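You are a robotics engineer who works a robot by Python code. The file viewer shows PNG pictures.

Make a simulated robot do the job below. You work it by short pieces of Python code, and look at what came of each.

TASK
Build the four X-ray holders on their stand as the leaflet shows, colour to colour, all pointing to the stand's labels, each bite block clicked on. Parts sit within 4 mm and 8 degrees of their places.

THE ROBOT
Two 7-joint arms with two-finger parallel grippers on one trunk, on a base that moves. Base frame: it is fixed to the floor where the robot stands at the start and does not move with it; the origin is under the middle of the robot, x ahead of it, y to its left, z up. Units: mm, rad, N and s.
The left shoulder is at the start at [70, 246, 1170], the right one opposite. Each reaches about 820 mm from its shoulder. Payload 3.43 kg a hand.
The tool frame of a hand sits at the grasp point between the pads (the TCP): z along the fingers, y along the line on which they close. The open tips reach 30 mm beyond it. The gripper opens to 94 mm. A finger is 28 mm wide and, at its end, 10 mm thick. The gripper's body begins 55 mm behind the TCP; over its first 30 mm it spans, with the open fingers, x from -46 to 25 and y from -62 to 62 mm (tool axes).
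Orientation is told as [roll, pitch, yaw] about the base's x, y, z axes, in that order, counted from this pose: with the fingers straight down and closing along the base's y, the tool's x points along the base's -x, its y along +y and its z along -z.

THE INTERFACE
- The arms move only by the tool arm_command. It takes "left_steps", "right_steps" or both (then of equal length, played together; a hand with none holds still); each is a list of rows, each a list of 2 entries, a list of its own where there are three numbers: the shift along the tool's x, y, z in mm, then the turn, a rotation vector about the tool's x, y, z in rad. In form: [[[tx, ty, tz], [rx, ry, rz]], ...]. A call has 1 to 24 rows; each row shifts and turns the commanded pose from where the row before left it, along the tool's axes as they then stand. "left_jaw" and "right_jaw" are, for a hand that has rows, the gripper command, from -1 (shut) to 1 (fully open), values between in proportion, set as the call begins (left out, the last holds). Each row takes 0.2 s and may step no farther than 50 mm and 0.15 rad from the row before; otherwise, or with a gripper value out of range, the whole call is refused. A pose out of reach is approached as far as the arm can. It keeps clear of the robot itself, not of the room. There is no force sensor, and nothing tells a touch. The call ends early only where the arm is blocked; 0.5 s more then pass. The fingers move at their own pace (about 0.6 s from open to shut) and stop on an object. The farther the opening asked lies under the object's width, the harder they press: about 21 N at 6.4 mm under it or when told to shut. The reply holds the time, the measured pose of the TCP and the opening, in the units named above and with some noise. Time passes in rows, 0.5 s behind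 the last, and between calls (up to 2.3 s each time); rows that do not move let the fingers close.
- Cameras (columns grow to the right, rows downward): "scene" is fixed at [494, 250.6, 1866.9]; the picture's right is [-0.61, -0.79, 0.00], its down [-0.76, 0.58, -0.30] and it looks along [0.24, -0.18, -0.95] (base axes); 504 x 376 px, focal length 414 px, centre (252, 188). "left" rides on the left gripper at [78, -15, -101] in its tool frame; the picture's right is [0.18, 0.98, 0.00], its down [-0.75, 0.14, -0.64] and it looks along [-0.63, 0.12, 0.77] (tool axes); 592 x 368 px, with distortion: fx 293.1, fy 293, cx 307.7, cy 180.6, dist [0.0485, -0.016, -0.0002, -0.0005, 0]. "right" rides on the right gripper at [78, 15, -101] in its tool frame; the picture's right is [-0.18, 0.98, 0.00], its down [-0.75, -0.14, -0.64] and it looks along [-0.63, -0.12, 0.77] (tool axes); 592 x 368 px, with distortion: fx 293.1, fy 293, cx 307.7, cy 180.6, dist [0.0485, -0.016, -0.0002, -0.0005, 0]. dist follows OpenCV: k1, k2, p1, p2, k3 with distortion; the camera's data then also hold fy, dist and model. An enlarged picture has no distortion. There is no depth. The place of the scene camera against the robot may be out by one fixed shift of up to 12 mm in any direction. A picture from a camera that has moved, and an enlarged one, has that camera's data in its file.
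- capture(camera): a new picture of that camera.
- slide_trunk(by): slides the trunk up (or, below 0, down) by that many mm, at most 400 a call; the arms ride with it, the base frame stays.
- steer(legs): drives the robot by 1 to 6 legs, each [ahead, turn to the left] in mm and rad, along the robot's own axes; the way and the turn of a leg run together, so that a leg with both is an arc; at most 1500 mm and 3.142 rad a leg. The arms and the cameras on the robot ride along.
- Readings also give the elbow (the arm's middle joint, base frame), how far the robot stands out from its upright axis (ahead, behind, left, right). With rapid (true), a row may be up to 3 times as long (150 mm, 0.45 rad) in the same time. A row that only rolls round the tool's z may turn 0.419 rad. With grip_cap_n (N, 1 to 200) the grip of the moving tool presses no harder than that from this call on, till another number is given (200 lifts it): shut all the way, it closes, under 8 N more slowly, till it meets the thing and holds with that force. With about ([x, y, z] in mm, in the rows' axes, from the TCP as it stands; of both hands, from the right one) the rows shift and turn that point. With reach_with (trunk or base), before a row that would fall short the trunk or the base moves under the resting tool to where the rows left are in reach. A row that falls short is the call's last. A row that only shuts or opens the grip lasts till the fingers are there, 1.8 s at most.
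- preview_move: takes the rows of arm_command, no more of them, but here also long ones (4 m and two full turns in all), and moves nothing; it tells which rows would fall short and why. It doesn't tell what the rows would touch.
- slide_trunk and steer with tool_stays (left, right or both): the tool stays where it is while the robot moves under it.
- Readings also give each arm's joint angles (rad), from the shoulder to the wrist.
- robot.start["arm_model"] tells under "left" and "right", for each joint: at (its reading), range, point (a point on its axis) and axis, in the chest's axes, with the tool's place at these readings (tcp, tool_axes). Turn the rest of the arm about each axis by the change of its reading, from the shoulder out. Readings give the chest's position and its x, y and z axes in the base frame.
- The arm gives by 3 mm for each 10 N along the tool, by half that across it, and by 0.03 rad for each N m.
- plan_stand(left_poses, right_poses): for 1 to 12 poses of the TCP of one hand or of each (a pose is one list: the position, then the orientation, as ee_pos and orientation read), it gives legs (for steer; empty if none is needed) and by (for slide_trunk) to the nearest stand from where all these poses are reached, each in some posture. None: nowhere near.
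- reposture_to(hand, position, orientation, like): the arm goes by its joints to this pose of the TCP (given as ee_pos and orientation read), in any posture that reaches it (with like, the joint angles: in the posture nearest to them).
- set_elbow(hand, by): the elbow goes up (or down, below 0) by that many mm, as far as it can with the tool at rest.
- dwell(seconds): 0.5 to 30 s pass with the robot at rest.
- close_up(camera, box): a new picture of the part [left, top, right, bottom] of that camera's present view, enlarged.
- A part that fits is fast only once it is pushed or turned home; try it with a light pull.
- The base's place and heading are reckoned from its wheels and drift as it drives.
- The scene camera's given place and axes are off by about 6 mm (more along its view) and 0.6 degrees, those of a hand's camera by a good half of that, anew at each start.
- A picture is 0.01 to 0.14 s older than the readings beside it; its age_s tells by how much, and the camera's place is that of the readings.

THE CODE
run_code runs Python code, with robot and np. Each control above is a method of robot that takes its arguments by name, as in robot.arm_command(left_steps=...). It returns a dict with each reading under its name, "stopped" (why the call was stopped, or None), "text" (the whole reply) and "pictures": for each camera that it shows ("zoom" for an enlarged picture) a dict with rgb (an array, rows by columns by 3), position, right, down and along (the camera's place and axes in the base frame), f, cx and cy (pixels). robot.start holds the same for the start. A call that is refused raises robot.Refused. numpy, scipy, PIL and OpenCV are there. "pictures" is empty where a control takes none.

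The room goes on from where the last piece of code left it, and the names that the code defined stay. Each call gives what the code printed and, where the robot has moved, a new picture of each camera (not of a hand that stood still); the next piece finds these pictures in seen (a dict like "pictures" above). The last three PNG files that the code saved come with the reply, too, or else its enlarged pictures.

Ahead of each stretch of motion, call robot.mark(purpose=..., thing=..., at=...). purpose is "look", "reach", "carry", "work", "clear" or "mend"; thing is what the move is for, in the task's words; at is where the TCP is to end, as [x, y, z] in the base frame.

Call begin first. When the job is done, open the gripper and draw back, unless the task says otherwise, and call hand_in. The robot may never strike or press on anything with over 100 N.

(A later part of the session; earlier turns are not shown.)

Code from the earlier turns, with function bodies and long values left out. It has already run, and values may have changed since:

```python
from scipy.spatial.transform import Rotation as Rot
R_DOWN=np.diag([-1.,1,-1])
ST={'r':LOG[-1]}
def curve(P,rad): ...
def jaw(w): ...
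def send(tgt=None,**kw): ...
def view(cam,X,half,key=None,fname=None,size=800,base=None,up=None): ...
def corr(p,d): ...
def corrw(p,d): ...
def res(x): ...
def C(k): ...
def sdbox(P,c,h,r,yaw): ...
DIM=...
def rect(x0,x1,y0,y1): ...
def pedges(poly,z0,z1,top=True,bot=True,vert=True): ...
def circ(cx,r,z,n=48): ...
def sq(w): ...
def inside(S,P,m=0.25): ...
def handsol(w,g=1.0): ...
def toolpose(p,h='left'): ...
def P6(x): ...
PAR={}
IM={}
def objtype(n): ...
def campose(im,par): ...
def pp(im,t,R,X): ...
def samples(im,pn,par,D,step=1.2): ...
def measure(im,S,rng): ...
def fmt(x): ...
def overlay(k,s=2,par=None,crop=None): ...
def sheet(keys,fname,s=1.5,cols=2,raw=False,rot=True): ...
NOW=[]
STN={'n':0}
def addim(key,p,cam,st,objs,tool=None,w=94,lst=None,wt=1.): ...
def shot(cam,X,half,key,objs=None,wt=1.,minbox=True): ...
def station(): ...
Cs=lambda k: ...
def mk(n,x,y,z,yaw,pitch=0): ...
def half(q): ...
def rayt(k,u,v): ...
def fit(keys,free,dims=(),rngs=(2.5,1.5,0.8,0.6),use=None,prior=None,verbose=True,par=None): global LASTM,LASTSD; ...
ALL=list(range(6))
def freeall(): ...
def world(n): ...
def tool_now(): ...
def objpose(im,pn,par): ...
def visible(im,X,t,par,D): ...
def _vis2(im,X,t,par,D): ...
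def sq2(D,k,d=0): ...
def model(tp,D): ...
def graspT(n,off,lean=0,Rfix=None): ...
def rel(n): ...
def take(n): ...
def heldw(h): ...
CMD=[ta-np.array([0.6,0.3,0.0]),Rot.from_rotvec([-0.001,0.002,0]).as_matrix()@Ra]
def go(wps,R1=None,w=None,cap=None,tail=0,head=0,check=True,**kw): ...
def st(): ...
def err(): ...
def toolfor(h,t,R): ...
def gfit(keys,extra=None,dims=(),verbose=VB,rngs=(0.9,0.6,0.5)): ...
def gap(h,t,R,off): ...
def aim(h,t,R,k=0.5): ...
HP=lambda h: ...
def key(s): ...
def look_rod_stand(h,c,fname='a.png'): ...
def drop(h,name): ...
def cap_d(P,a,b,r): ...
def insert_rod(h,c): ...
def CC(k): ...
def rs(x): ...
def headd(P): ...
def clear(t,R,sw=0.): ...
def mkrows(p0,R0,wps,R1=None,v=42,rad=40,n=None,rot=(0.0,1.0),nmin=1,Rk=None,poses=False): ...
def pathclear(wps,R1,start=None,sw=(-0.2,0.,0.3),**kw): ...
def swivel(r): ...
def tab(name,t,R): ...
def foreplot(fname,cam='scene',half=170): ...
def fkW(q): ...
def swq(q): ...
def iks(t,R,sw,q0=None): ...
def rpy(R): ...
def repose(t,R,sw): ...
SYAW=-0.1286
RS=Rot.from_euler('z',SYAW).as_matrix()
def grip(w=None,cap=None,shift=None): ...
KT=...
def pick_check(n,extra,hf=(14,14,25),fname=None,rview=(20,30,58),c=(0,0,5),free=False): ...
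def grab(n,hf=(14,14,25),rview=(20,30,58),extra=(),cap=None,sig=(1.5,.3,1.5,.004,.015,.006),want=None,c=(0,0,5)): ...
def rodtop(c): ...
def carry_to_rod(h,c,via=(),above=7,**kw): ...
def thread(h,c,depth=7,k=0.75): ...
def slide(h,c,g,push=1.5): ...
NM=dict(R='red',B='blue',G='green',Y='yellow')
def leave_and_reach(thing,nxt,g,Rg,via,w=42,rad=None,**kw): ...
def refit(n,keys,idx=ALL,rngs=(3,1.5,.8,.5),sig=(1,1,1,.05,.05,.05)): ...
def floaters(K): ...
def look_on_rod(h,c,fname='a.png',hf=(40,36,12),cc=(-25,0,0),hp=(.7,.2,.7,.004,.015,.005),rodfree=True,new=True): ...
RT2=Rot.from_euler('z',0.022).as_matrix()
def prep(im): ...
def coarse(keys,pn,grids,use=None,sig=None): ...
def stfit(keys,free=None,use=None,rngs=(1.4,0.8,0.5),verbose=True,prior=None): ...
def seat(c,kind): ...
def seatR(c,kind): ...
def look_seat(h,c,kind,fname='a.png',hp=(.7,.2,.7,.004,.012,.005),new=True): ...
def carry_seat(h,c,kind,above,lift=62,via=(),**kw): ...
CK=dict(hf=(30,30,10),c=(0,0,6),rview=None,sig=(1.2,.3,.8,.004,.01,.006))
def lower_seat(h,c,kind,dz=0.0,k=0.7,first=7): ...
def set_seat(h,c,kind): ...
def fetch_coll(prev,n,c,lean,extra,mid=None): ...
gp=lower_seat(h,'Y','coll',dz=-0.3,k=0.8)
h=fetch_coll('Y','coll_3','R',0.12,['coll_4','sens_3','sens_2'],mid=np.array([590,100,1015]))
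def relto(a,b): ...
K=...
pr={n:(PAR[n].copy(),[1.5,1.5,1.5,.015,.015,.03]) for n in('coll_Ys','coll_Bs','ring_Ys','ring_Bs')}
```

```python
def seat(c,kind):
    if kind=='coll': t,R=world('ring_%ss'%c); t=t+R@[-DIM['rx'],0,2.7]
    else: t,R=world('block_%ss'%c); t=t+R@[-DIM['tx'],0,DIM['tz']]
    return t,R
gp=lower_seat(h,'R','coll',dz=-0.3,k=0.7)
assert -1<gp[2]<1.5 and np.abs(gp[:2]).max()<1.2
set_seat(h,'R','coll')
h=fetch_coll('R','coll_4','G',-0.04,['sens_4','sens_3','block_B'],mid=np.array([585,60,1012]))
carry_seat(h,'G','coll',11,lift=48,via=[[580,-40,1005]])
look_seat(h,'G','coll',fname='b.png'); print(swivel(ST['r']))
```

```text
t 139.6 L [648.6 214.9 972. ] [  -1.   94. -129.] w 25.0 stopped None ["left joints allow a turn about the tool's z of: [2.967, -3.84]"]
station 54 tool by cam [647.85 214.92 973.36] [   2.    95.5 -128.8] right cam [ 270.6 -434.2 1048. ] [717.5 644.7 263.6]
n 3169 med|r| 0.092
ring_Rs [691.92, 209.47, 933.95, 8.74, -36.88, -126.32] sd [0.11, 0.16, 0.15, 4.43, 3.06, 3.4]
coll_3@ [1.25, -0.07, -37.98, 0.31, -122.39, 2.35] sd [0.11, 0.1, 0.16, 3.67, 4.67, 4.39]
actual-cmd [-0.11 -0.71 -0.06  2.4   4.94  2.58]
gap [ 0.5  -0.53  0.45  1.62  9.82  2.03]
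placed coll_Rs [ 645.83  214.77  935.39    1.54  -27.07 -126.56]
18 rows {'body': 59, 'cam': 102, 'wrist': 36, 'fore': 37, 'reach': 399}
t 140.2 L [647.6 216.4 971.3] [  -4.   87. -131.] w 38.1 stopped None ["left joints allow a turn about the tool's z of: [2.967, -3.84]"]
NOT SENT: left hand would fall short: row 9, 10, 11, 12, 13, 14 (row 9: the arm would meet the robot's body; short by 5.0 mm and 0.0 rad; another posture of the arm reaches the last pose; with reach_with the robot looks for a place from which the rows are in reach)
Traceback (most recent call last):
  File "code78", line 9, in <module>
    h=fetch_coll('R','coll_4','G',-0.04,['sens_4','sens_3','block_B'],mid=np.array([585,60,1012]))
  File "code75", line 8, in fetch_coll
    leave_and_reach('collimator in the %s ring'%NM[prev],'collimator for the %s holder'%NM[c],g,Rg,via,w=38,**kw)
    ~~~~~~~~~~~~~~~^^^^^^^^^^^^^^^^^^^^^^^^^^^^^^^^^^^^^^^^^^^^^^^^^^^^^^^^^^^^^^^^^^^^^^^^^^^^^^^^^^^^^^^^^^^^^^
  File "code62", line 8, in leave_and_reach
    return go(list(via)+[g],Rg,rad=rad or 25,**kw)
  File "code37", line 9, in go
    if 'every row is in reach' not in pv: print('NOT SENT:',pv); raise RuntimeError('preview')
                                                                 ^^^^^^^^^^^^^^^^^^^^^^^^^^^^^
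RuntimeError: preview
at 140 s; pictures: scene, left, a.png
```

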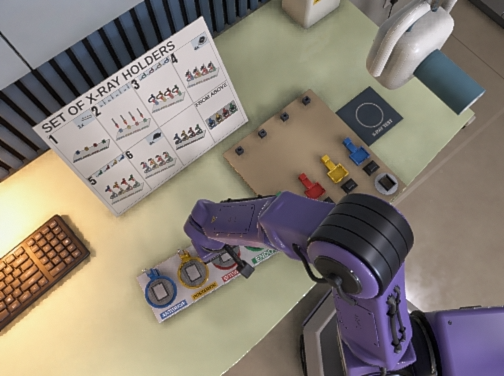

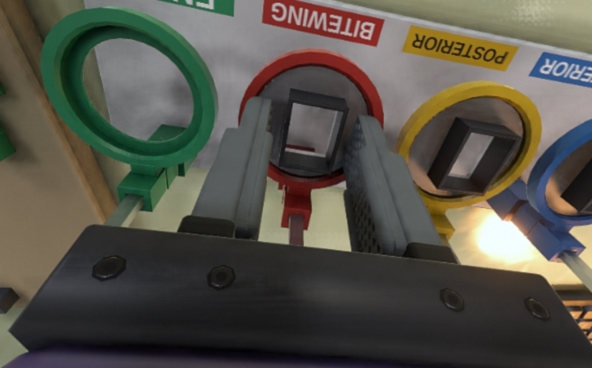

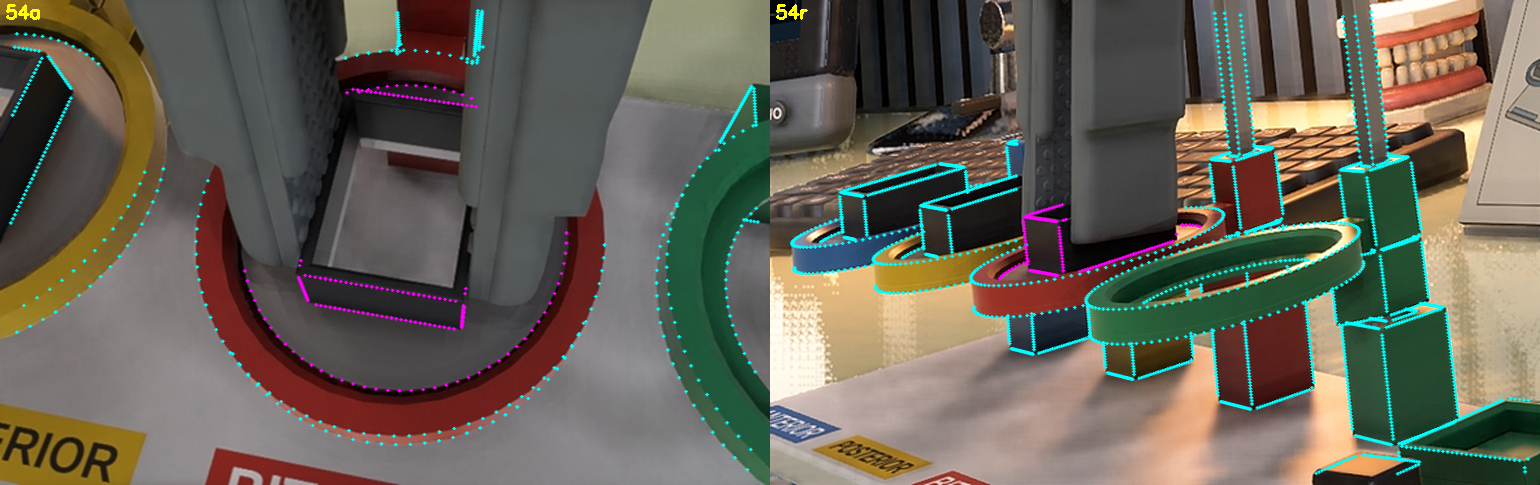

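```python
p=CMD[0].copy()
for lean,mid in [(0.1,[615,60,1005]),(0.1,[625,20,1000]),(0.15,[630,0,1000])]:
    g,Rg=graspT('coll_4',[0,0,10],lean=lean,Rfix=RT2)
    via=[p+[-3,0,44],np.array(mid,float),g+[5,8,42],g+[0,0,20]]; kw=dict(rad=[24,60,22,8],rot=(0.15,0.85),v=38)
    pathclear(via+[g],Rg,sw=(-0.5,0),**kw); print(robot.preview_move(left_steps=mkrows(CMD[0],CMD[1],via+[g],Rg,**kw))['text'])
```

```text
18 rows {'body': 65, 'cam': 90, 'wrist': 31, 'fore': 32, 'reach': 415}
every row is in reach
18 rows {'body': 65, 'cam': 90, 'wrist': 31, 'fore': 32, 'reach': 415}
every row is in reach
18 rows {'body': 64, 'cam': 86, 'wrist': 32, 'fore': 32, 'reach': 421}
every row is in reach
at 140 s; pictures: scene
```

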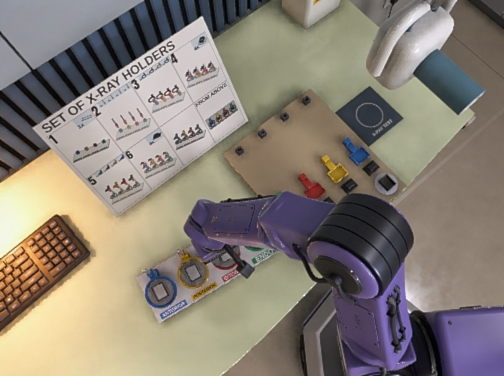

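```python
g,Rg=graspT('coll_4',[0,0,10],lean=0.1,Rfix=RT2)
via=[p+[-3,0,44],np.array([615,60,1005.]),g+[5,8,42],g+[0,0,20]]
robot.mark(purpose='reach',thing='collimator for the green holder',at=g.tolist())
go(via+[g],Rg,**kw)
extra=['sens_4','sens_3','block_B']
d,K=pick_check('coll_4',extra,hf=(30,30,10),c=(0,0,6),rview=None,free=True)
want=(Rg@R_DOWN).T@(world('coll_4')[0]-g); print('want',want,swivel(ST['r']))
KB=[shot('left',world('block_B')[0]+[-35,0,6],[36,24,10],key('bb')),shot('left',world('block_Y')[0]+[-35,0,6],[36,24,10],key('by'))]
assert np.abs(d[:3]-want).max()<3.5
robot.mark(purpose='carry',thing='collimator for the green holder',at=(seat('G','coll')[0]+[3,0,39]).tolist())
h,K=grab('coll_4',extra=extra,want=want,**CK)
assert 23<ST['r']['left_width']<27
carry_seat(h,'G','coll',11,lift=44,via=[[612,0,1003]],rad=[26,60,20])
look_seat(h,'G','coll',fname='b.png'); print(swivel(ST['r']))
```

```text
t 144.3 L [ 548.  -205.5  939.2] [  3. 102.  21.] w 38.1 stopped None ["left joints allow a turn about the tool's z of: [5.934, -0.175]"]
station 55 tool by cam [ 547.53 -204.95  940.19] [  3.3 101.1  20.7] right cam [ 270.7 -434.3 1048. ] [717.7 644.6 263.5]
actual-cmd [ 0.22 -1.58 -0.62  3.38  1.11 -1.5 ]
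part in hand frame [   0.65    1.84  -39.37   -4.11 -101.01    7.  ]
want [  0.86   0.4  -39.96] (-0.0, array([ 444.,  -26., 1384.]))
t 144.9 L [ 549.  -203.3  939.1] [-1. 97. 21.] w 25.1 stopped None ["left joints allow a turn about the tool's z of: [5.934, -0.175]"]
station 56 tool by cam [ 548.85 -202.34  938.99] [-2.8 95.5 21. ] right cam [ 270.8 -434.2 1048. ] [717.6 644.7 263.4]
n 316 med|r| 0.063
coll_4@ [0.75, -0.08, -38.92, 0.34, -103.98, 1.93] sd [0.2, 0.11, 0.34, 3.9, 6.28, 5.19]
actual-cmd [ 0.88 -0.42 -1.53 -2.56 -4.57 -0.85]
14 rows {'body': 65, 'cam': 93, 'wrist': 32, 'fore': 33, 'reach': 414}
t 148.2 L [635.7 135.7 985.3] [   0.   69. -136.] w 25.1 stopped None ["left joints allow a turn about the tool's z of: [3.142, -2.793]"]
station 57 tool by cam [636.39 134.69 984.97] [   0.4   68.1 -134.1] right cam [ 271.  -434.1 1048.3] [717.9 645.2 261.3]
n 3516 med|r| 0.099
ring_Gs [681.54, 129.3, 934.0, -5.58, -35.31, -133.55] sd [0.16, 0.19, 0.15, 3.74, 2.93, 3.63]
coll_4@ [0.35, -0.1, -38.35, 0.29, -103.11, 2.7] sd [0.12, 0.1, 0.17, 3.48, 4.65, 4.33]
actual-cmd [ 0.41 -1.26  0.37  0.92  0.15 -3.64]
gap [ 0.57 -1.08 11.89  1.13 -0.2  -2.91]
(-0.02, array([ 445.,  131., 1439.]))
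at 148 s; pictures: scene, left, b.png
```

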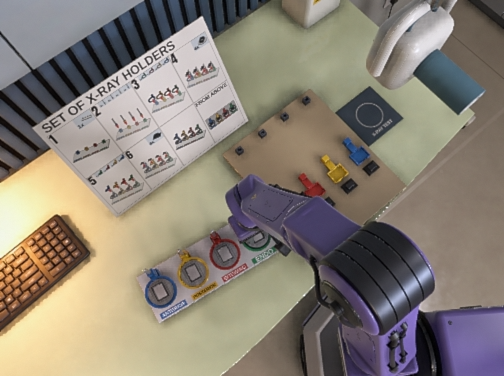

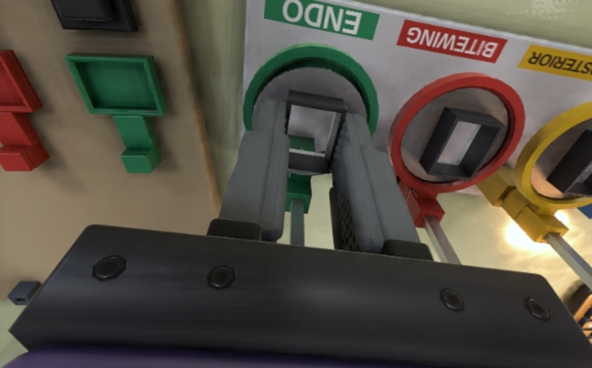

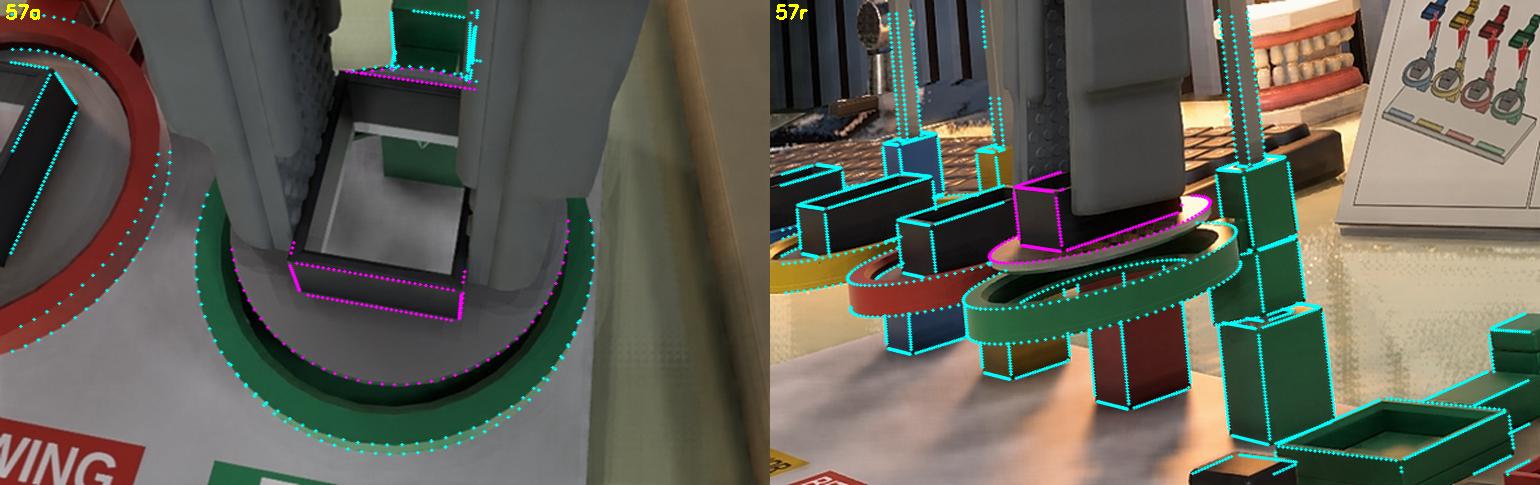

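```python
KB+=[shot('left',world('block_G')[0]+[-28,0,8],[38,24,10],key('bg'))]
gp=lower_seat(h,'G','coll',dz=-0.3,k=0.7)
KB+=[shot('left',world('block_G')[0]+[-28,0,8],[38,24,10],key('bg')),shot('left',world('block_G')[0]+[-5,0,8],[14,12,10],key('bh')),shot('right',world('block_G')[0]+[-20,0,8],[30,24,10],key('br'),wt=.6)]
KB=[k for k in KB if k]; sheet(KB[-3:]+KB[:1],'b.png',s=1.4)
```

```text
t 149.3 L [636.9 134.9 972.6] [  -1.   71. -125.] w 25.1 stopped None ["left joints allow a turn about the tool's z of: [3.316, -3.142]"]
station 58 tool by cam [636.86 136.31 972.06] [   1.4   69.8 -124.6] right cam [ 271.1 -434.6 1048.2] [717.9 645.1 261.5]
n 3401 med|r| 0.097
ring_Gs [681.48, 129.27, 933.89, -6.55, -34.63, -136.5] sd [0.16, 0.17, 0.15, 4.2, 2.97, 3.27]
coll_4@ [0.47, -0.08, -38.32, 0.35, -100.91, 3.09] sd [0.11, 0.09, 0.17, 3.64, 4.53, 4.37]
actual-cmd [ 0.27 -0.84  1.52  2.78  0.92  3.73]
gap [0.15 0.03 1.06 2.62 2.59 6.59]
at 149 s; pictures: scene, left, a.png, b.png
```

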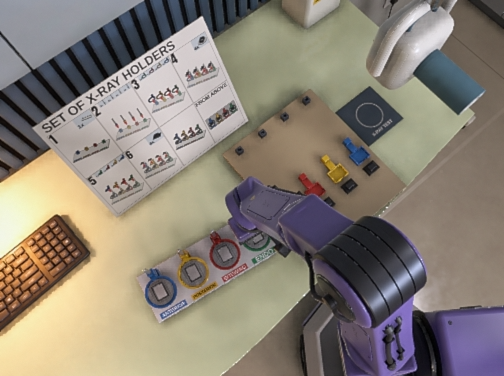

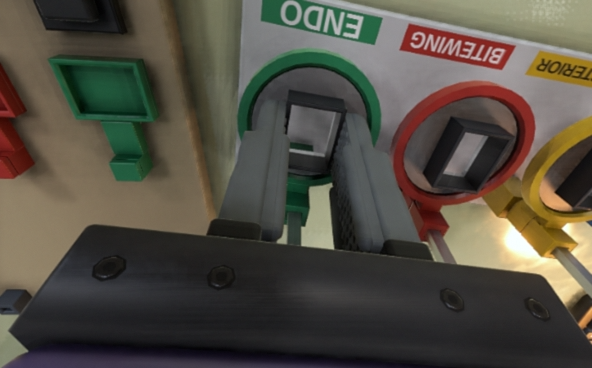

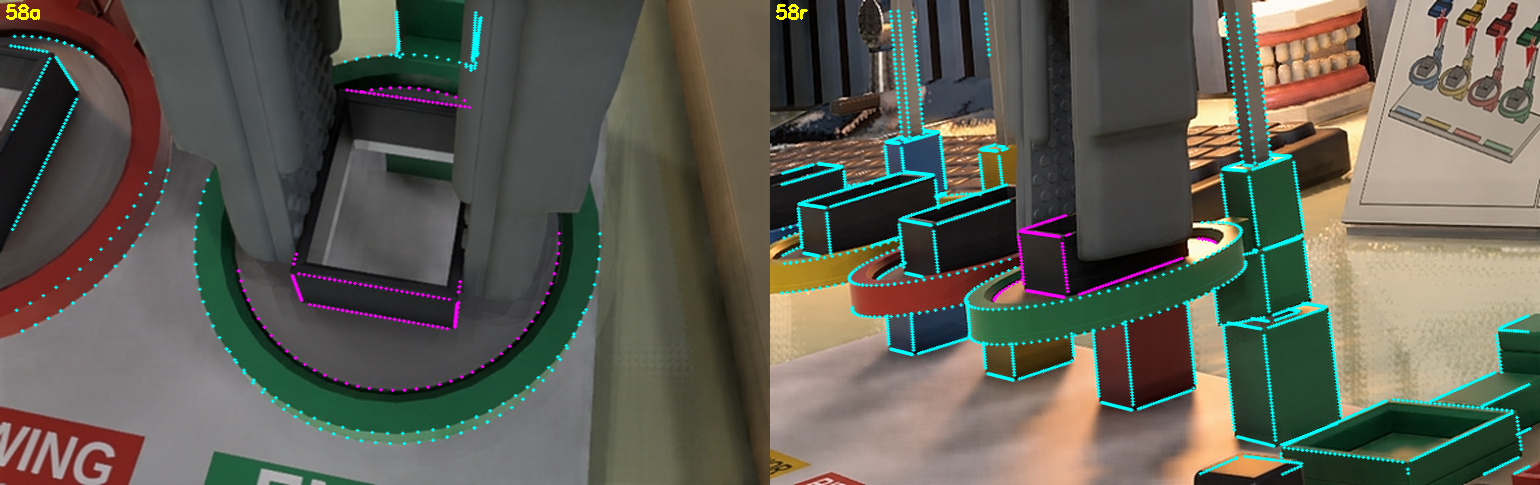

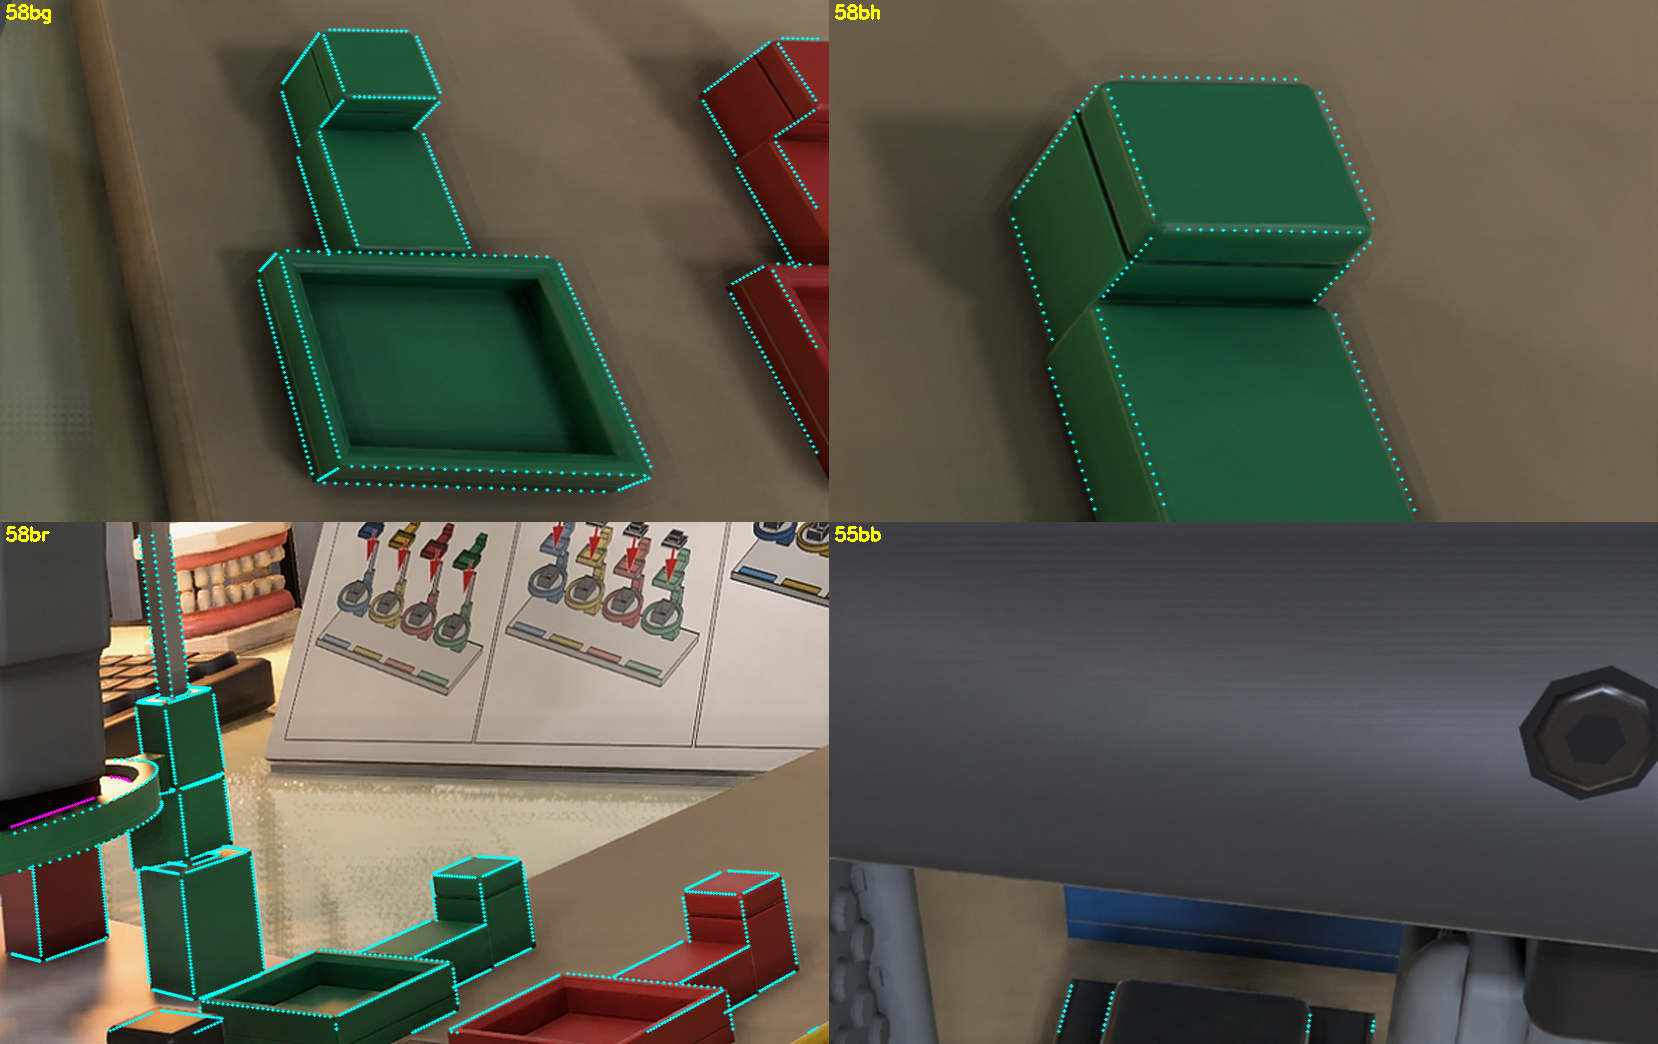

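```python
DIM.update(tx=46.9,tz=3.0,tfx=13.5,tfy=18.4,tox=16.4,aw=8.9)
_model3=model
def model(tp,D):
    if tp=='block':
        c=-D['tx']; ox,oy,ix,iy=D['tox'],D['by'],D['tfx'],D['tfy']
        tr=rect(c-ox,c+ox,-oy,oy); ar=rect(c+ox,-D['bwx'],-D['aw'],D['aw'])
        E=pedges(sq2(D,'bw'),0,D['bh'])+pedges(tr,0,D['bth'])+pedges(rect(c-ix,c+ix,-iy,iy),D['tz'],D['tz'],1,0,0)
        for y in(-D['aw'],D['aw']):
            for z in (0,D['ah']): E.append([(c+ox,y,z),(-D['bwx'],y,z)])
        S=[('p',sq2(D,'bw'),0,D['bh']),('p',tr,0,D['tz']),('p',ar,0,D['ah'])]
        S+=[('p',r_,0,D['bth']) for r_ in (rect(c-ox,c-ix,-oy,oy),rect(c+ix,c+ox,-oy,oy),rect(c-ox,c+ox,-oy,-iy),rect(c-ox,c+ox,iy,oy))]
        return np.array(E,float),S
    return _model3(tp,D)
fr={n:[0,1,5] for n in NOW if objtype(n)=='block'}
KK=[k for k in KB if k[:2] in('57','58')]+KT[:1]+['s3','s4','s5','1rd','1rc']
fit(KK,fr,dims=['tx','tz','tfx','tfy','tox','by','bth','aw','ah','bwx','bwy','bh'],use=list(fr),rngs=(1.0,.7,.5))
sheet(['58bg','58br'],'b.png',s=1.3)
```

```text
n 4183 med|r| 0.129
block_G [681.42, 25.29, 902.0, 0.0, 0.0, 24.86] sd [0.07, 0.05, 0.0, 0.0, 0.0, 1.64]
block_R [683.01, -49.49, 902.0, 0.0, 0.0, 27.68] sd [0.08, 0.09, 0.0, 0.0, 0.0, 2.69]
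block_Y [684.82, -124.45, 902.0, 0.0, 0.0, 24.66] sd [0.17, 0.13, 0.0, 0.0, 0.0, 4.13]
block_B [686.41, -199.27, 902.0, 0.0, 0.0, 25.02] sd [0.16, 0.16, 0.0, 0.0, 0.0, 4.47]
{'tx': 46.81, 'tz': 2.77, 'tfx': 13.79, 'tfy': 18.52, 'tox': 16.48, 'by': 21.38, 'bth': 8.92, 'aw': 8.74, 'ah': 8.67, 'bwx': 6.81, 'bwy': 7.78, 'bh': 17.72}
at 149 s; pictures: b.png
```

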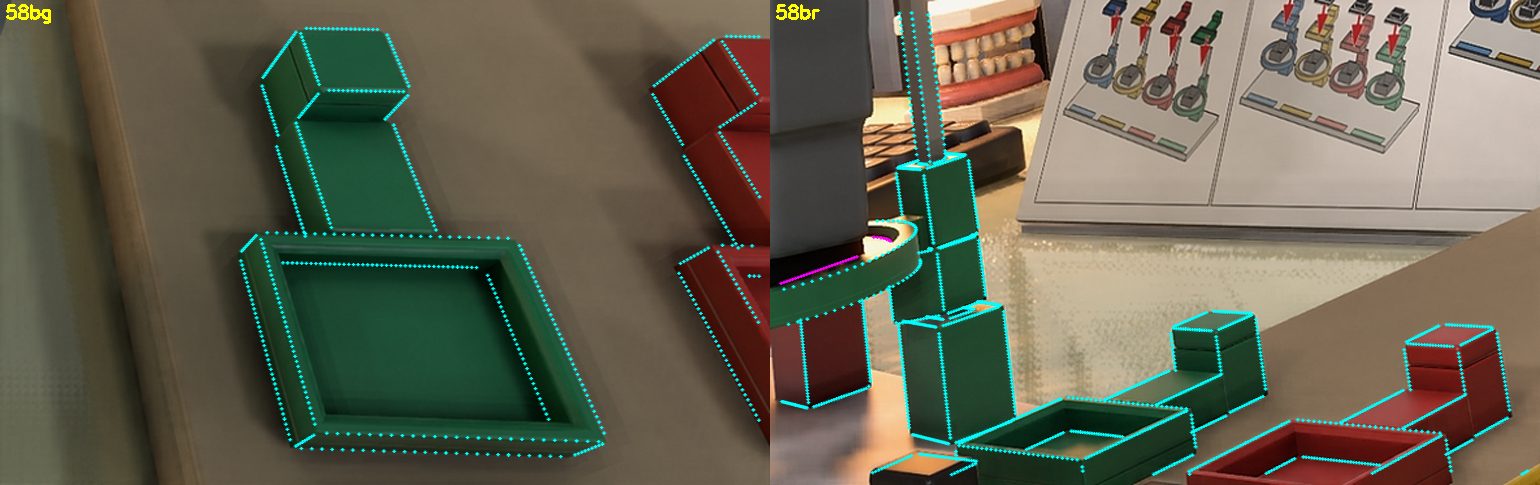

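```python
set_seat(h,'G','coll')
RT3=Rot.from_euler('z',0.024).as_matrix(); p=CMD[0].copy()
for lean in(-0.32,-0.38,-0.44):
    g,Rg=graspT('block_B',[10.5,0,9],lean=lean,Rfix=RT3)
    via=[p+[0,0,42],np.array([668,-40,995.]),g+[0,10,38],g+[0,0,16]]; kw=dict(rad=[24,60,20,7],rot=(0.12,0.72),v=36)
    pathclear(via+[g],Rg,sw=(-0.5,0),**kw); print(g,robot.preview_move(left_steps=mkrows(CMD[0],CMD[1],via+[g],Rg,**kw))['text'])
```

```text
placed coll_Gs [ 635.17  135.67  936.04    2.39  -32.04 -122.  ]
15 rows {'body': 23, 'cam': 96, 'wrist': 26, 'fore': 26, 'reach': 452}
[ 687.48 -199.24  938.13] left hand would fall short: row 10 (row 10: the arm would meet the robot's body; short by 11.0 mm and 0.017 rad; another posture of the arm reaches the last pose; with reach_with the robot looks for a place from which the rows are in reach)
15 rows {'body': 24, 'cam': 104, 'wrist': 35, 'fore': 37, 'reach': 445}
[ 685.79 -199.28  937.51] left hand would fall short: row 9 (row 9: the arm would meet the robot's body; short by 6.0 mm and 0.017 rad; another posture of the arm reaches the last pose; with reach_with the robot looks for a place from which the rows are in reach)
15 rows {'body': 27, 'cam': 108, 'wrist': 37, 'fore': 38, 'reach': 438}
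[ 684.14 -199.32  936.8 ] left hand would fall short: row 9 (row 9: the arm would meet the robot's body; short by 20.0 mm and 0.035 rad; another posture of the arm reaches the last pose; with reach_with the robot looks for a place from which the rows are in reach)
at 149 s; pictures: scene
```

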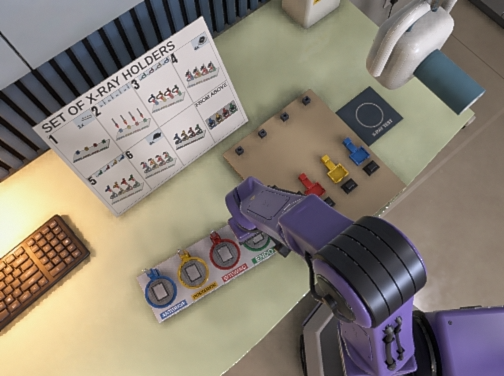

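```python
g,Rg=graspT('block_B',[10.5,0,9],lean=-0.38,Rfix=RT3)
A0=p+[0,-4,46]; B0=g+[-4,55,36]
qa,e=iks(A0,CMD[1],swivel(ST['r'])[0],np.array(ST['r']['left_joint angles'])); qb,e2=iks(B0,Rg,0.55); print(qa,e,qb,e2)
for f in np.linspace(0,1,7):
    T,A,P=fkW(qa+f*(qb-qa)); print(T.round(),rpy(A).round(2),clear(T,A,swq(qa+f*(qb-qa))))
via=[g+[0,0,24]]; kw=dict(rad=[10],v=18)
Ps,Rs=pathclear(via+[g],Rg,start=(B0,Rg),sw=(0.3,0.55),**kw); print(Ps.round())
```

```text
[ 2.95  0.06 -0.58  2.26  0.3  -0.88  0.07] 4.096888232271116 [ 2.45  0.36  0.46  1.96 -1.08 -0.95  2.03] 4.3390072713623055e-13
[ 639.  132. 1017.] [-0.    0.07 -0.13] {'body': 280, 'cam': 343, 'wrist': 299, 'fore': 300, 'reach': 321}
[643. 106. 998.] [ 0.13  0.12 -0.14] {'body': 249, 'cam': 304, 'wrist': 246, 'fore': 247, 'reach': 335}
[651.  74. 982.] [ 0.23  0.1  -0.14] {'body': 219, 'cam': 267, 'wrist': 195, 'fore': 196, 'reach': 348}
[661.  32. 969.] [ 0.29  0.02 -0.15] {'body': 186, 'cam': 232, 'wrist': 148, 'fore': 150, 'reach': 361}
[671. -20. 961.] [ 0.28 -0.11 -0.14] {'body': 149, 'cam': 199, 'wrist': 109, 'fore': 110, 'reach': 373}
[678. -80. 961.] [ 0.18 -0.25 -0.1 ] {'body': 109, 'cam': 169, 'wrist': 81, 'fore': 81, 'reach': 386}
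[ 682. -144.  974.] [ 0.   -0.38  0.02] {'body': 57, 'cam': 131, 'wrist': 65, 'fore': 65, 'reach': 398}
6 rows {'body': 29, 'cam': 103, 'wrist': 35, 'fore': 36, 'reach': 445}
[[ 682. -144.  974.]
 [ 682. -150.  972.]
 [ 683. -165.  969.]
 [ 685. -182.  965.]
 [ 686. -197.  959.]
 [ 686. -199.  943.]
 [ 686. -199.  938.]]
at 149 s; pictures: none, as the robot has not moved
```

```python
A0=np.array([655,65,1020.]); B0=g+[-4,75,66]; RA=Rot.from_euler('y',-0.04).as_matrix()@CMD[1]
wA=[p+[0,-2,46],A0]; print(robot.preview_move(left_steps=mkrows(CMD[0],CMD[1],wA,RA,rad=[28],v=34))['text'])
qa,e=iks(A0,RA,-0.1,np.array(ST['r']['left_joint angles'])); qb,e2=iks(B0,Rg,0.45); print(qa,e,qb,e2)
def lowtip(T,A,w=38): return min((T+A@[x,y,30])[2] for x in(-14,14) for y in(-w/2-10,w/2+10))
for f in np.linspace(0,1,7):
    T,A,P=fkW(qa+f*(qb-qa)); print(T.round(),rpy(A).round(2),round(lowtip(T,A)),clear(T,A,swq(qa+f*(qb-qa))))
via=[g+[0,0,24]]; kw=dict(rad=[10],v=20)
Ps,Rs=pathclear(via+[g],Rg,start=(B0,Rg),sw=(0.3,0.55),**kw); print(Ps.round())
```

```text
every row is in reach
[ 2.89 -0.   -0.4   2.2   0.37 -0.86  0.2 ] 2.6875177076351796e-13 [ 2.61  0.32  0.36  2.02 -0.96 -0.89  1.9 ] 7.574138984334238e-13
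[ 655.   65. 1020.] [ 0.    0.03 -0.13] 989 {'body': 213, 'cam': 276, 'wrist': 232, 'fore': 232, 'reach': 338}
[ 651.   47. 1005.] [ 0.1   0.06 -0.12] 971 {'body': 193, 'cam': 252, 'wrist': 196, 'fore': 197, 'reach': 346}
[653.  25. 994.] [ 0.17  0.03 -0.12] 959 {'body': 173, 'cam': 228, 'wrist': 163, 'fore': 163, 'reach': 354}
[658.  -3. 987.] [ 0.21 -0.04 -0.11] 951 {'body': 150, 'cam': 206, 'wrist': 133, 'fore': 134, 'reach': 361}
[666. -37. 985.] [ 0.2  -0.14 -0.1 ] 949 {'body': 122, 'cam': 183, 'wrist': 108, 'fore': 109, 'reach': 369}
[674. -78. 990.] [ 0.13 -0.26 -0.06] 954 {'body': 90, 'cam': 159, 'wrist': 90, 'fore': 90, 'reach': 376}
[ 682. -124. 1004.] [-0.   -0.38  0.02] 970 {'body': 54, 'cam': 136, 'wrist': 74, 'fore': 79, 'reach': 384}
8 rows {'body': 27, 'cam': 104, 'wrist': 35, 'fore': 36, 'reach': 445}
[[ 682. -124. 1004.]
 [ 682. -128. 1001.]
 [ 683. -140.  995.]
 [ 683. -156.  986.]
 [ 684. -171.  977.]
 [ 685. -187.  968.]
 [ 686. -199.  956.]
 [ 686. -199.  942.]
 [ 686. -199.  938.]]
at 149 s; pictures: scene
```

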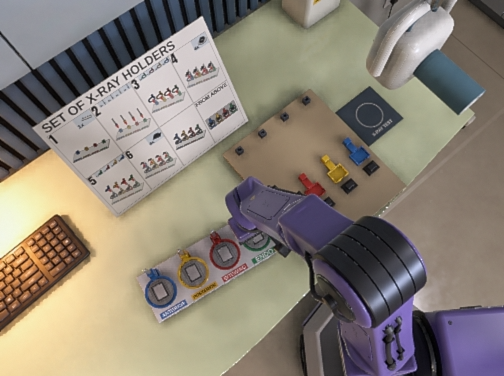

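```python
robot.mark(purpose='clear',thing='collimator in the green ring',at=A0.tolist())
grip(38)
go(wA,RA,rad=[28],v=34)
robot.mark(purpose='reach',thing='blue bite block',at=g.tolist())
repose(B0,Rg,0.45)
go(via+[g],Rg,**kw); print(swivel(ST['r']))
BK=dict(hf=(38,24,10),c=(-26,0,8),rview=(40,30,25))
d,K=pick_check('block_B',['block_Y','tsock_R','tsock_B'],fname='a.png',**BK)
want=(Rg@R_DOWN).T@(world('block_B')[0]-g); print('want',want)
tn,Rn=tool_now(); tb,Rb=world('block_B'); print('front tip corner in block frame',Rb.T@(tn+Rn@[14,0,30]-tb))
```

```text
t 149.8 L [636.8 134.9 972.2] [   0.   70. -125.] w 38.0 stopped None ["left joints allow a turn about the tool's z of: [3.316, -3.142]"]
t 151.3 L [ 652.5   64.  1022. ] [   7.   32. -133.] w 38.0 stopped None ["left joints allow a turn about the tool's z of: [3.316, -1.396]"]
t 153.5 [682.5, -123.8, 1002.6] [0.003, -0.375, 0.023] None (0.37, array([ 503.,  101., 1404.])) [2.632, 0.257, 0.321, 2.018, -0.892, -0.824, 1.834] [136.1, -26.5, 1170.9] []
t 155.6 L [ 684.7 -199.4  938.3] [  -1. -380.   22.] w 38.0 stopped None ["left joints allow a turn about the tool's z of: [5.236, -1.571]"]
(0.3, array([ 520.,   15., 1355.]))
station 59 tool by cam [ 685.54 -198.81  939.33] [  -0.5 -383.6   22.9] right cam [ 271.3 -435.3 1049. ] [717.3 645.9 261.4]
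actual-cmd [ 0.14  0.09  1.64 -0.71 -3.98  0.76]
part in hand frame [-13.97  -0.05 -35.88   0.91 383.97   0.29]
want [-13.09   0.   -34.46]
front tip corner in block frame [-2.23  0.06  5.44]
at 156 s; pictures: scene, left, a.png
```

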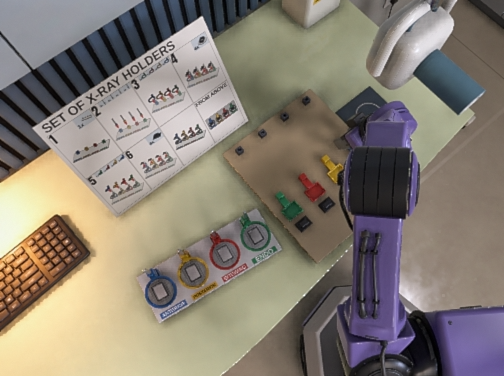

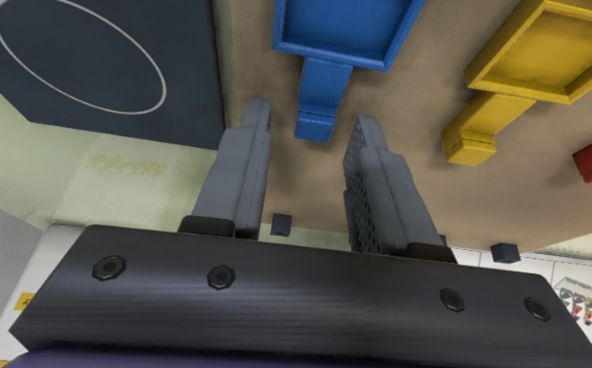

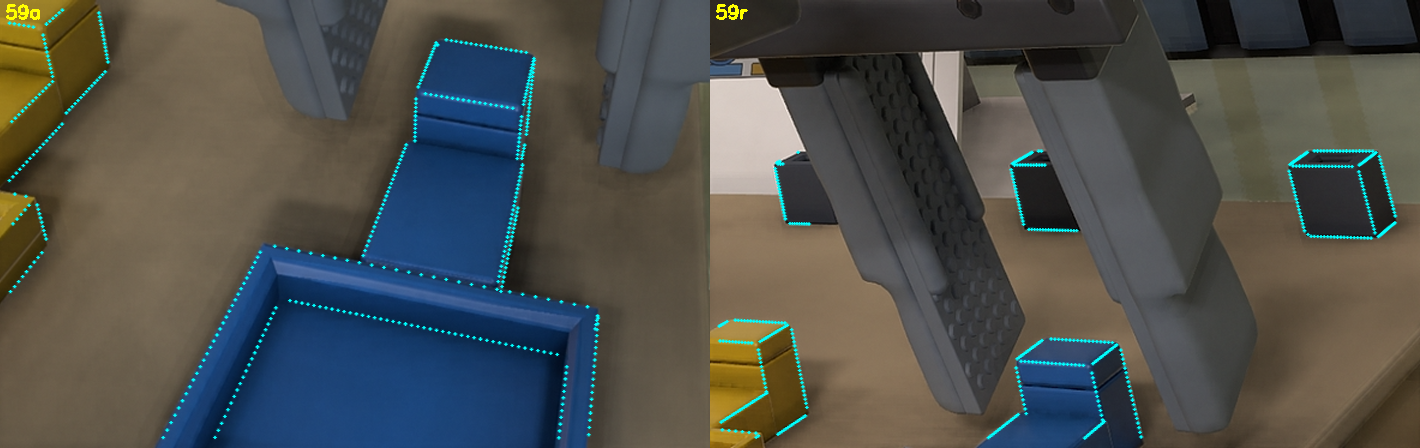

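```python
robot.mark(purpose='carry',thing='blue bite block',at=[712,370,1026])
h,K=grab('block_B',extra=['block_Y','tsock_R','tsock_B'],sig=(1.2,.3,.8,.004,.008,.006),**BK)
assert 13<ST['r']['left_width']<16.5
def carry_to_rod(h,c,via=(),above=7,**kw):
    PAR[h][3]=0; Rr=rodtop(c)[1]; e=Rot.from_matrix(Rr).as_euler('xyz')
    tp,Rp=toolfor(h,rodtop(c)[0]+[0,0,above],RROD); wps=list(via)+[tp+[0,0,20],tp]; kw=dict(dict(rad=30,rot=(0.1,0.85),v=38),**kw)
    return wps,Rp,kw
RROD=Rot.from_euler('xyz',[0,-0.008,SYAW]).as_matrix()
p=CMD[0]; wps,Rp,kw=carry_to_rod(h,'B',[p+[0,2,30],[722,-110,985],[748,40,1066],[738,300,1069]],rad=[14,40,60,40,14],v=42)
pathclear(wps,Rp,sw=(0.1,0.3),**kw)
go(wps,Rp,**kw)
BL=dict(hf=(34,26,12),cc=(-22,0,4),hp=(.7,.2,.7,.004,.008,.005))
look_on_rod(h,'B',**BL); print(swivel(ST['r']),ST['r']['left_joint angles'])
```

```text
t 156.1 L [ 685.7 -199.7  938.7] [  -1. -380.   22.] w 15.3 stopped None ["left joints allow a turn about the tool's z of: [5.236, -1.571]"]
station 60 tool by cam [ 684.72 -199.42  940.63] [  -2.9 -382.1   25. ] right cam [ 271.3 -435.3 1049. ] [717.2 645.9 261.5]
n 734 med|r| 0.091
block_B@ [-13.7, -0.13, -35.74, 0.15, 386.24, 0.72] sd [0.19, 0.12, 0.28, 3.82, 5.82, 3.6]
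actual-cmd [-0.85 -0.33  2.51 -2.71 -2.09 -0.05]
21 rows {'body': 24, 'cam': 100, 'wrist': 36, 'fore': 36, 'reach': 445}
t 161.7 L [ 708.9  372.  1044.7] [  -3. -393. -126.] w 15.2 stopped None ["left joints allow a turn about the tool's z of: [4.014, -2.269]"]
station 61 tool by cam [ 708.75  371.58 1046.15] [  -2.4 -393.9 -125.1] right cam [ 271.3 -435.  1049.1] [717.2 646.  261.3]
n 2510 med|r| 0.127
rod_Bs [712.81, 370.43, 917.56, 2.89, -18.91, -122.02] sd [0.19, 0.2, 0.27, 7.76, 5.55, 19.33]
block_B@ [-13.53, -0.13, -35.54, 1.04, 385.1, 0.9] sd [0.12, 0.09, 0.26, 3.19, 3.65, 2.67]
actual-cmd [-0.97  1.15 -1.82 -2.44  0.45  3.42]
gap [-1.02  0.92  5.45 -1.51 -9.    3.61]
(2.37, array([ 368.,  385., 1016.])) [2.499, 2.365, 1.395, 1.983, -1.122, -2.386, 0.885]
at 162 s; pictures: scene, left, a.png
```

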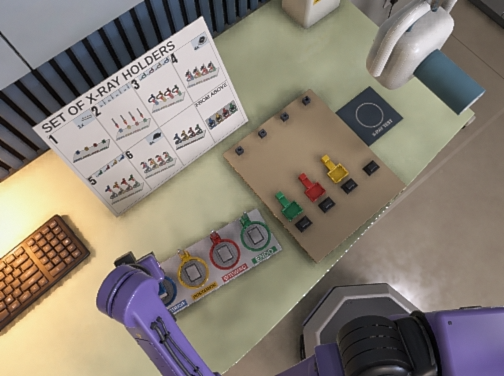

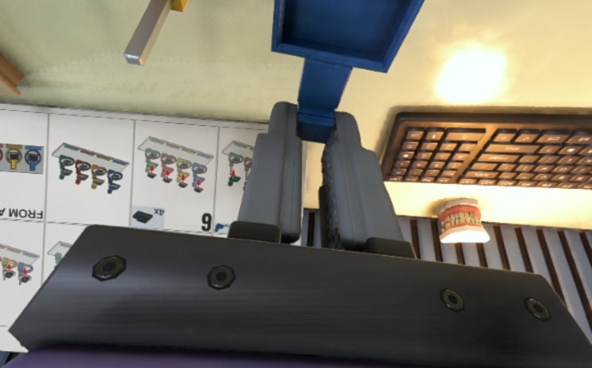

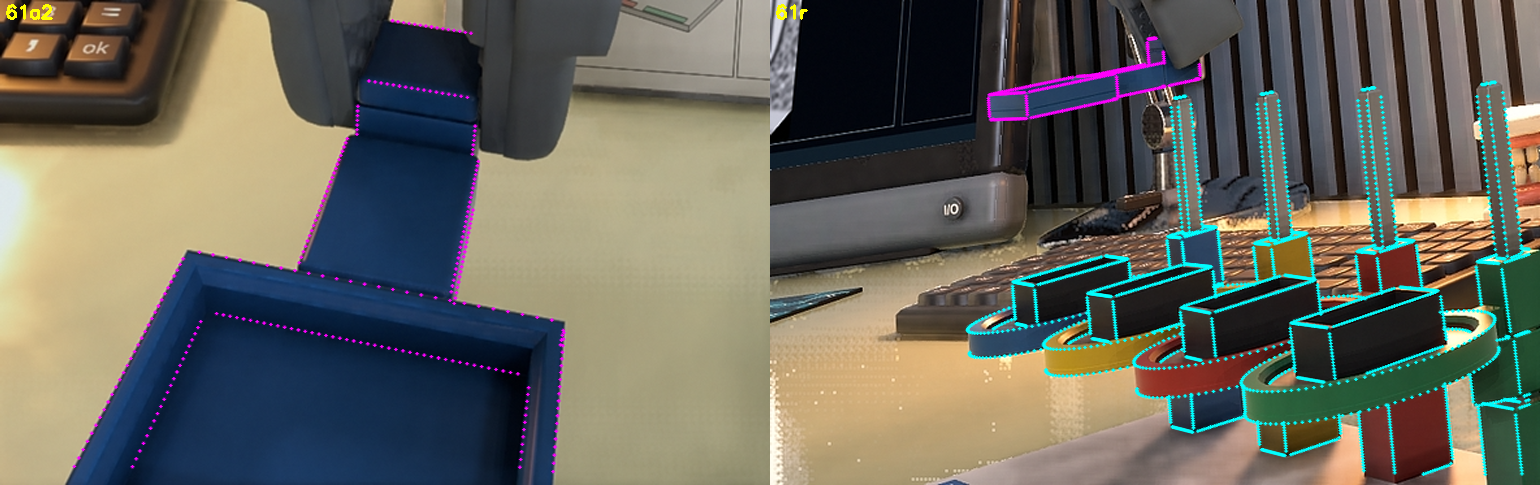

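```python
ks=[shot('scene',rodtop('B')[0]+[-15,0,-20],[40,30,30],key('s1'),wt=.7),shot('scene',rodtop('Y')[0]+[-15,-40,-40],[40,50,30],key('s2'),wt=.7)]
kr=shot('right',rodtop('B')[0]+[-10,0,0],[25,20,22],key('r2'),wt=.8)
K=[k for k in IM if k.startswith('%d'%STN['n']) and k[len(str(STN['n']))].isalpha()]; print(K)
fr,pr=floaters(K); fr[h]=ALL; pr[h]=(PAR[h].copy(),BL['hp'])
stfit(K,fr,prior=pr,verbose=[h,'rod_Bs','rod_Ys','rod_Rs','rod_Gs']); err(); gap(h,rodtop('B')[0],RS,[0,0,0]); sheet([ks[0],kr],'a.png',s=1.5)
```

```text
['61a', '61a2', '61a3', '61bY', '61bR', '61r', '61s1', '61s2', '61r2']
n 5695 med|r| 0.135
rod_Rs [692.07, 210.08, 917.68, 3.84, -13.53, -159.7] sd [0.17, 0.15, 0.21, 3.07, 3.57, 15.87]
rod_Ys [702.44, 290.16, 917.64, -1.46, -15.88, -132.8] sd [0.16, 0.1, 0.2, 2.29, 3.15, 13.56]
rod_Gs [681.72, 129.76, 917.53, 1.99, -13.19, -136.89] sd [0.18, 0.19, 0.2, 7.44, 5.1, 16.93]
rod_Bs [712.82, 370.44, 917.74, 2.25, -17.87, -126.57] sd [0.19, 0.2, 0.22, 7.73, 4.72, 18.42]
block_B@ [-13.5, -0.12, -35.41, 2.13, 382.49, 1.32] sd [0.11, 0.09, 0.24, 2.72, 2.88, 2.5]
actual-cmd [-1.02  0.89 -1.9  -2.45  0.41  3.5 ]
gap [ -1.16   0.59   5.32  -0.59 -11.65   4.09]
at 162 s; pictures: a.png
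```

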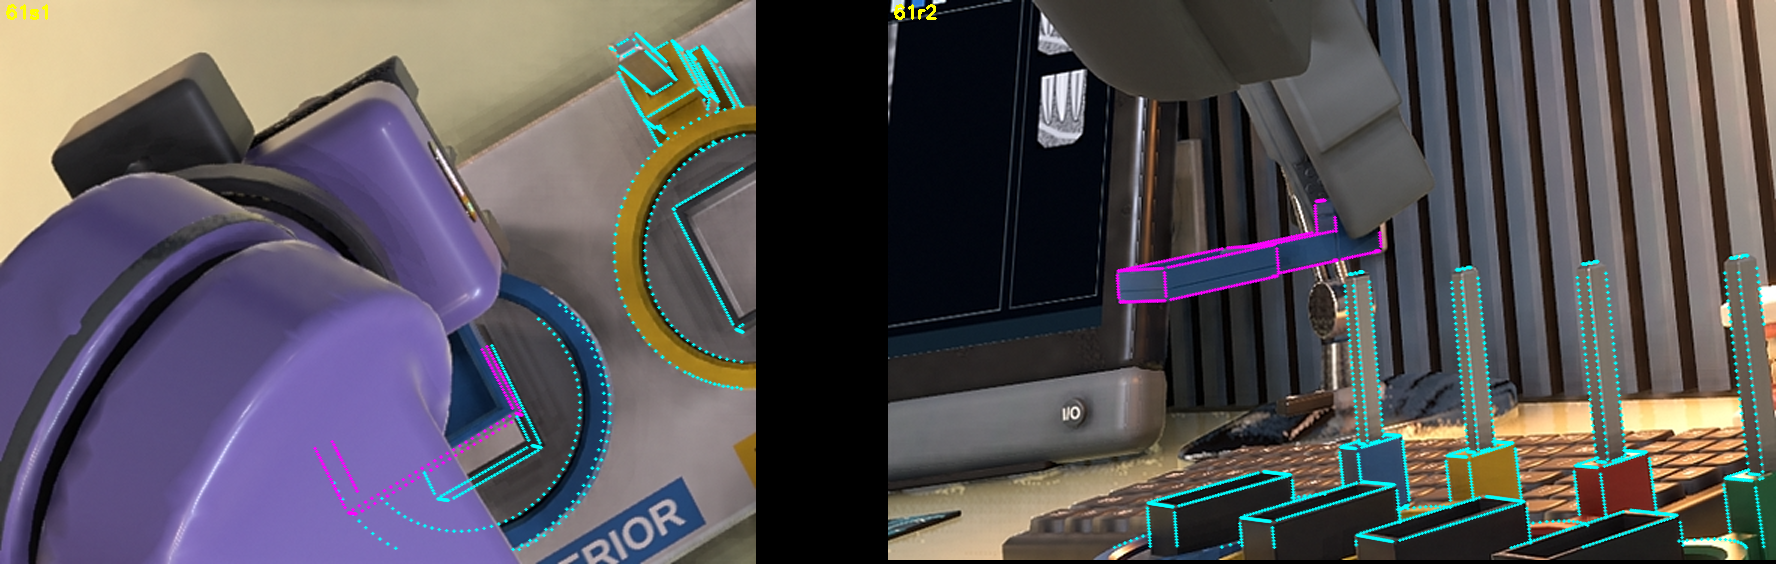

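```python
RROD=Rot.from_euler('xyz',[0,-0.012,SYAW]).as_matrix()
def thread(h,c,depth=7,k=0.75,R=None):
    t,_=rodtop(c); PAR[h][3]=0; R=RS if R is None else R
    a,Ra=aim(h,t+R@[0,0,2.0],R,k); b,_=aim(h,t+R@[0,0,-depth],R,k)
    go([a,b],Ra,n=5,rad=1.5,rot=(0,0.35))
def look_block(h,c,fname='a.png',new=True):
    if new: st()
    o=[n for n in 'BYRG' if n!=c]; o.sort(key=lambda n:abs('BYRG'.index(n)-'BYRG'.index(c)))
    p=heldw(h)[0]; rn='rod_%ss'%c; r0=world(rn)[0]
    K=[shot('left',p+[-4,0,6],[16,14,14],key('a')),shot('left',p+[-24,0,4],[36,26,10],key('a2')),shot('left',r0+[-20,0,15],[30,25,25],key('a3'))]+[shot('left',world('rod_%ss'%n)[0]+[0,0,35],[14,14,58],key('b'+n)) for n in o[:2]]
    K+=[shot('right',np.r_[p[:2]+[-15,0],955],[35,30,68],key('r'),wt=.6),shot('right',p+[-12,0,0],[25,20,22],key('r2'),wt=.8)]
    K=[k for k in K if k]; fr,pr=floaters(K); fr[h]=ALL; pr[h]=(PAR[h].copy(),[1.,.2,1.5,.004,.015,.005]); pr[rn][1][2]=2.
    stfit(K,fr,prior=pr,verbose=[h,rn]); err(); g=gap(h,rodtop(c)[0],RS,[0,0,0])
    if fname: sheet([key('a2'),key('r2')],fname,s=1.3)
    return g
thread(h,'B',depth=6,k=0.6,R=RROD); gp=look_block(h,'B'); print(swivel(ST['r']))
```

```text
t 163.2 L [ 709.   370.6 1037.7] [  -4. -395. -127.] w 15.2 stopped None ["left joints allow a turn about the tool's z of: [4.014, -2.269]"]
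station 62 tool by cam [ 708.75  370.27 1038.91] [  -1.4 -397.  -126.7] right cam [ 270.4 -434.2 1047.8] [717.9 644.5 263.3]
n 3568 med|r| 0.141
rod_Bs [712.82, 370.43, 917.89, 2.68, -14.93, -131.96] sd [0.19, 0.2, 0.35, 7.78, 5.18, 18.38]
block_B@ [-13.74, -0.19, -35.2, -0.0, 390.73, 1.64] sd [0.14, 0.09, 0.28, 3.38, 4.57, 2.76]
actual-cmd [-2.25  1.11  4.05 -3.21 -2.09  4.81]
gap [-2.08  0.28 -0.86 -1.55 -6.3   3.01]
(2.34, array([ 362.,  384., 1020.]))
at 163 s; pictures: scene, left, a.png
```

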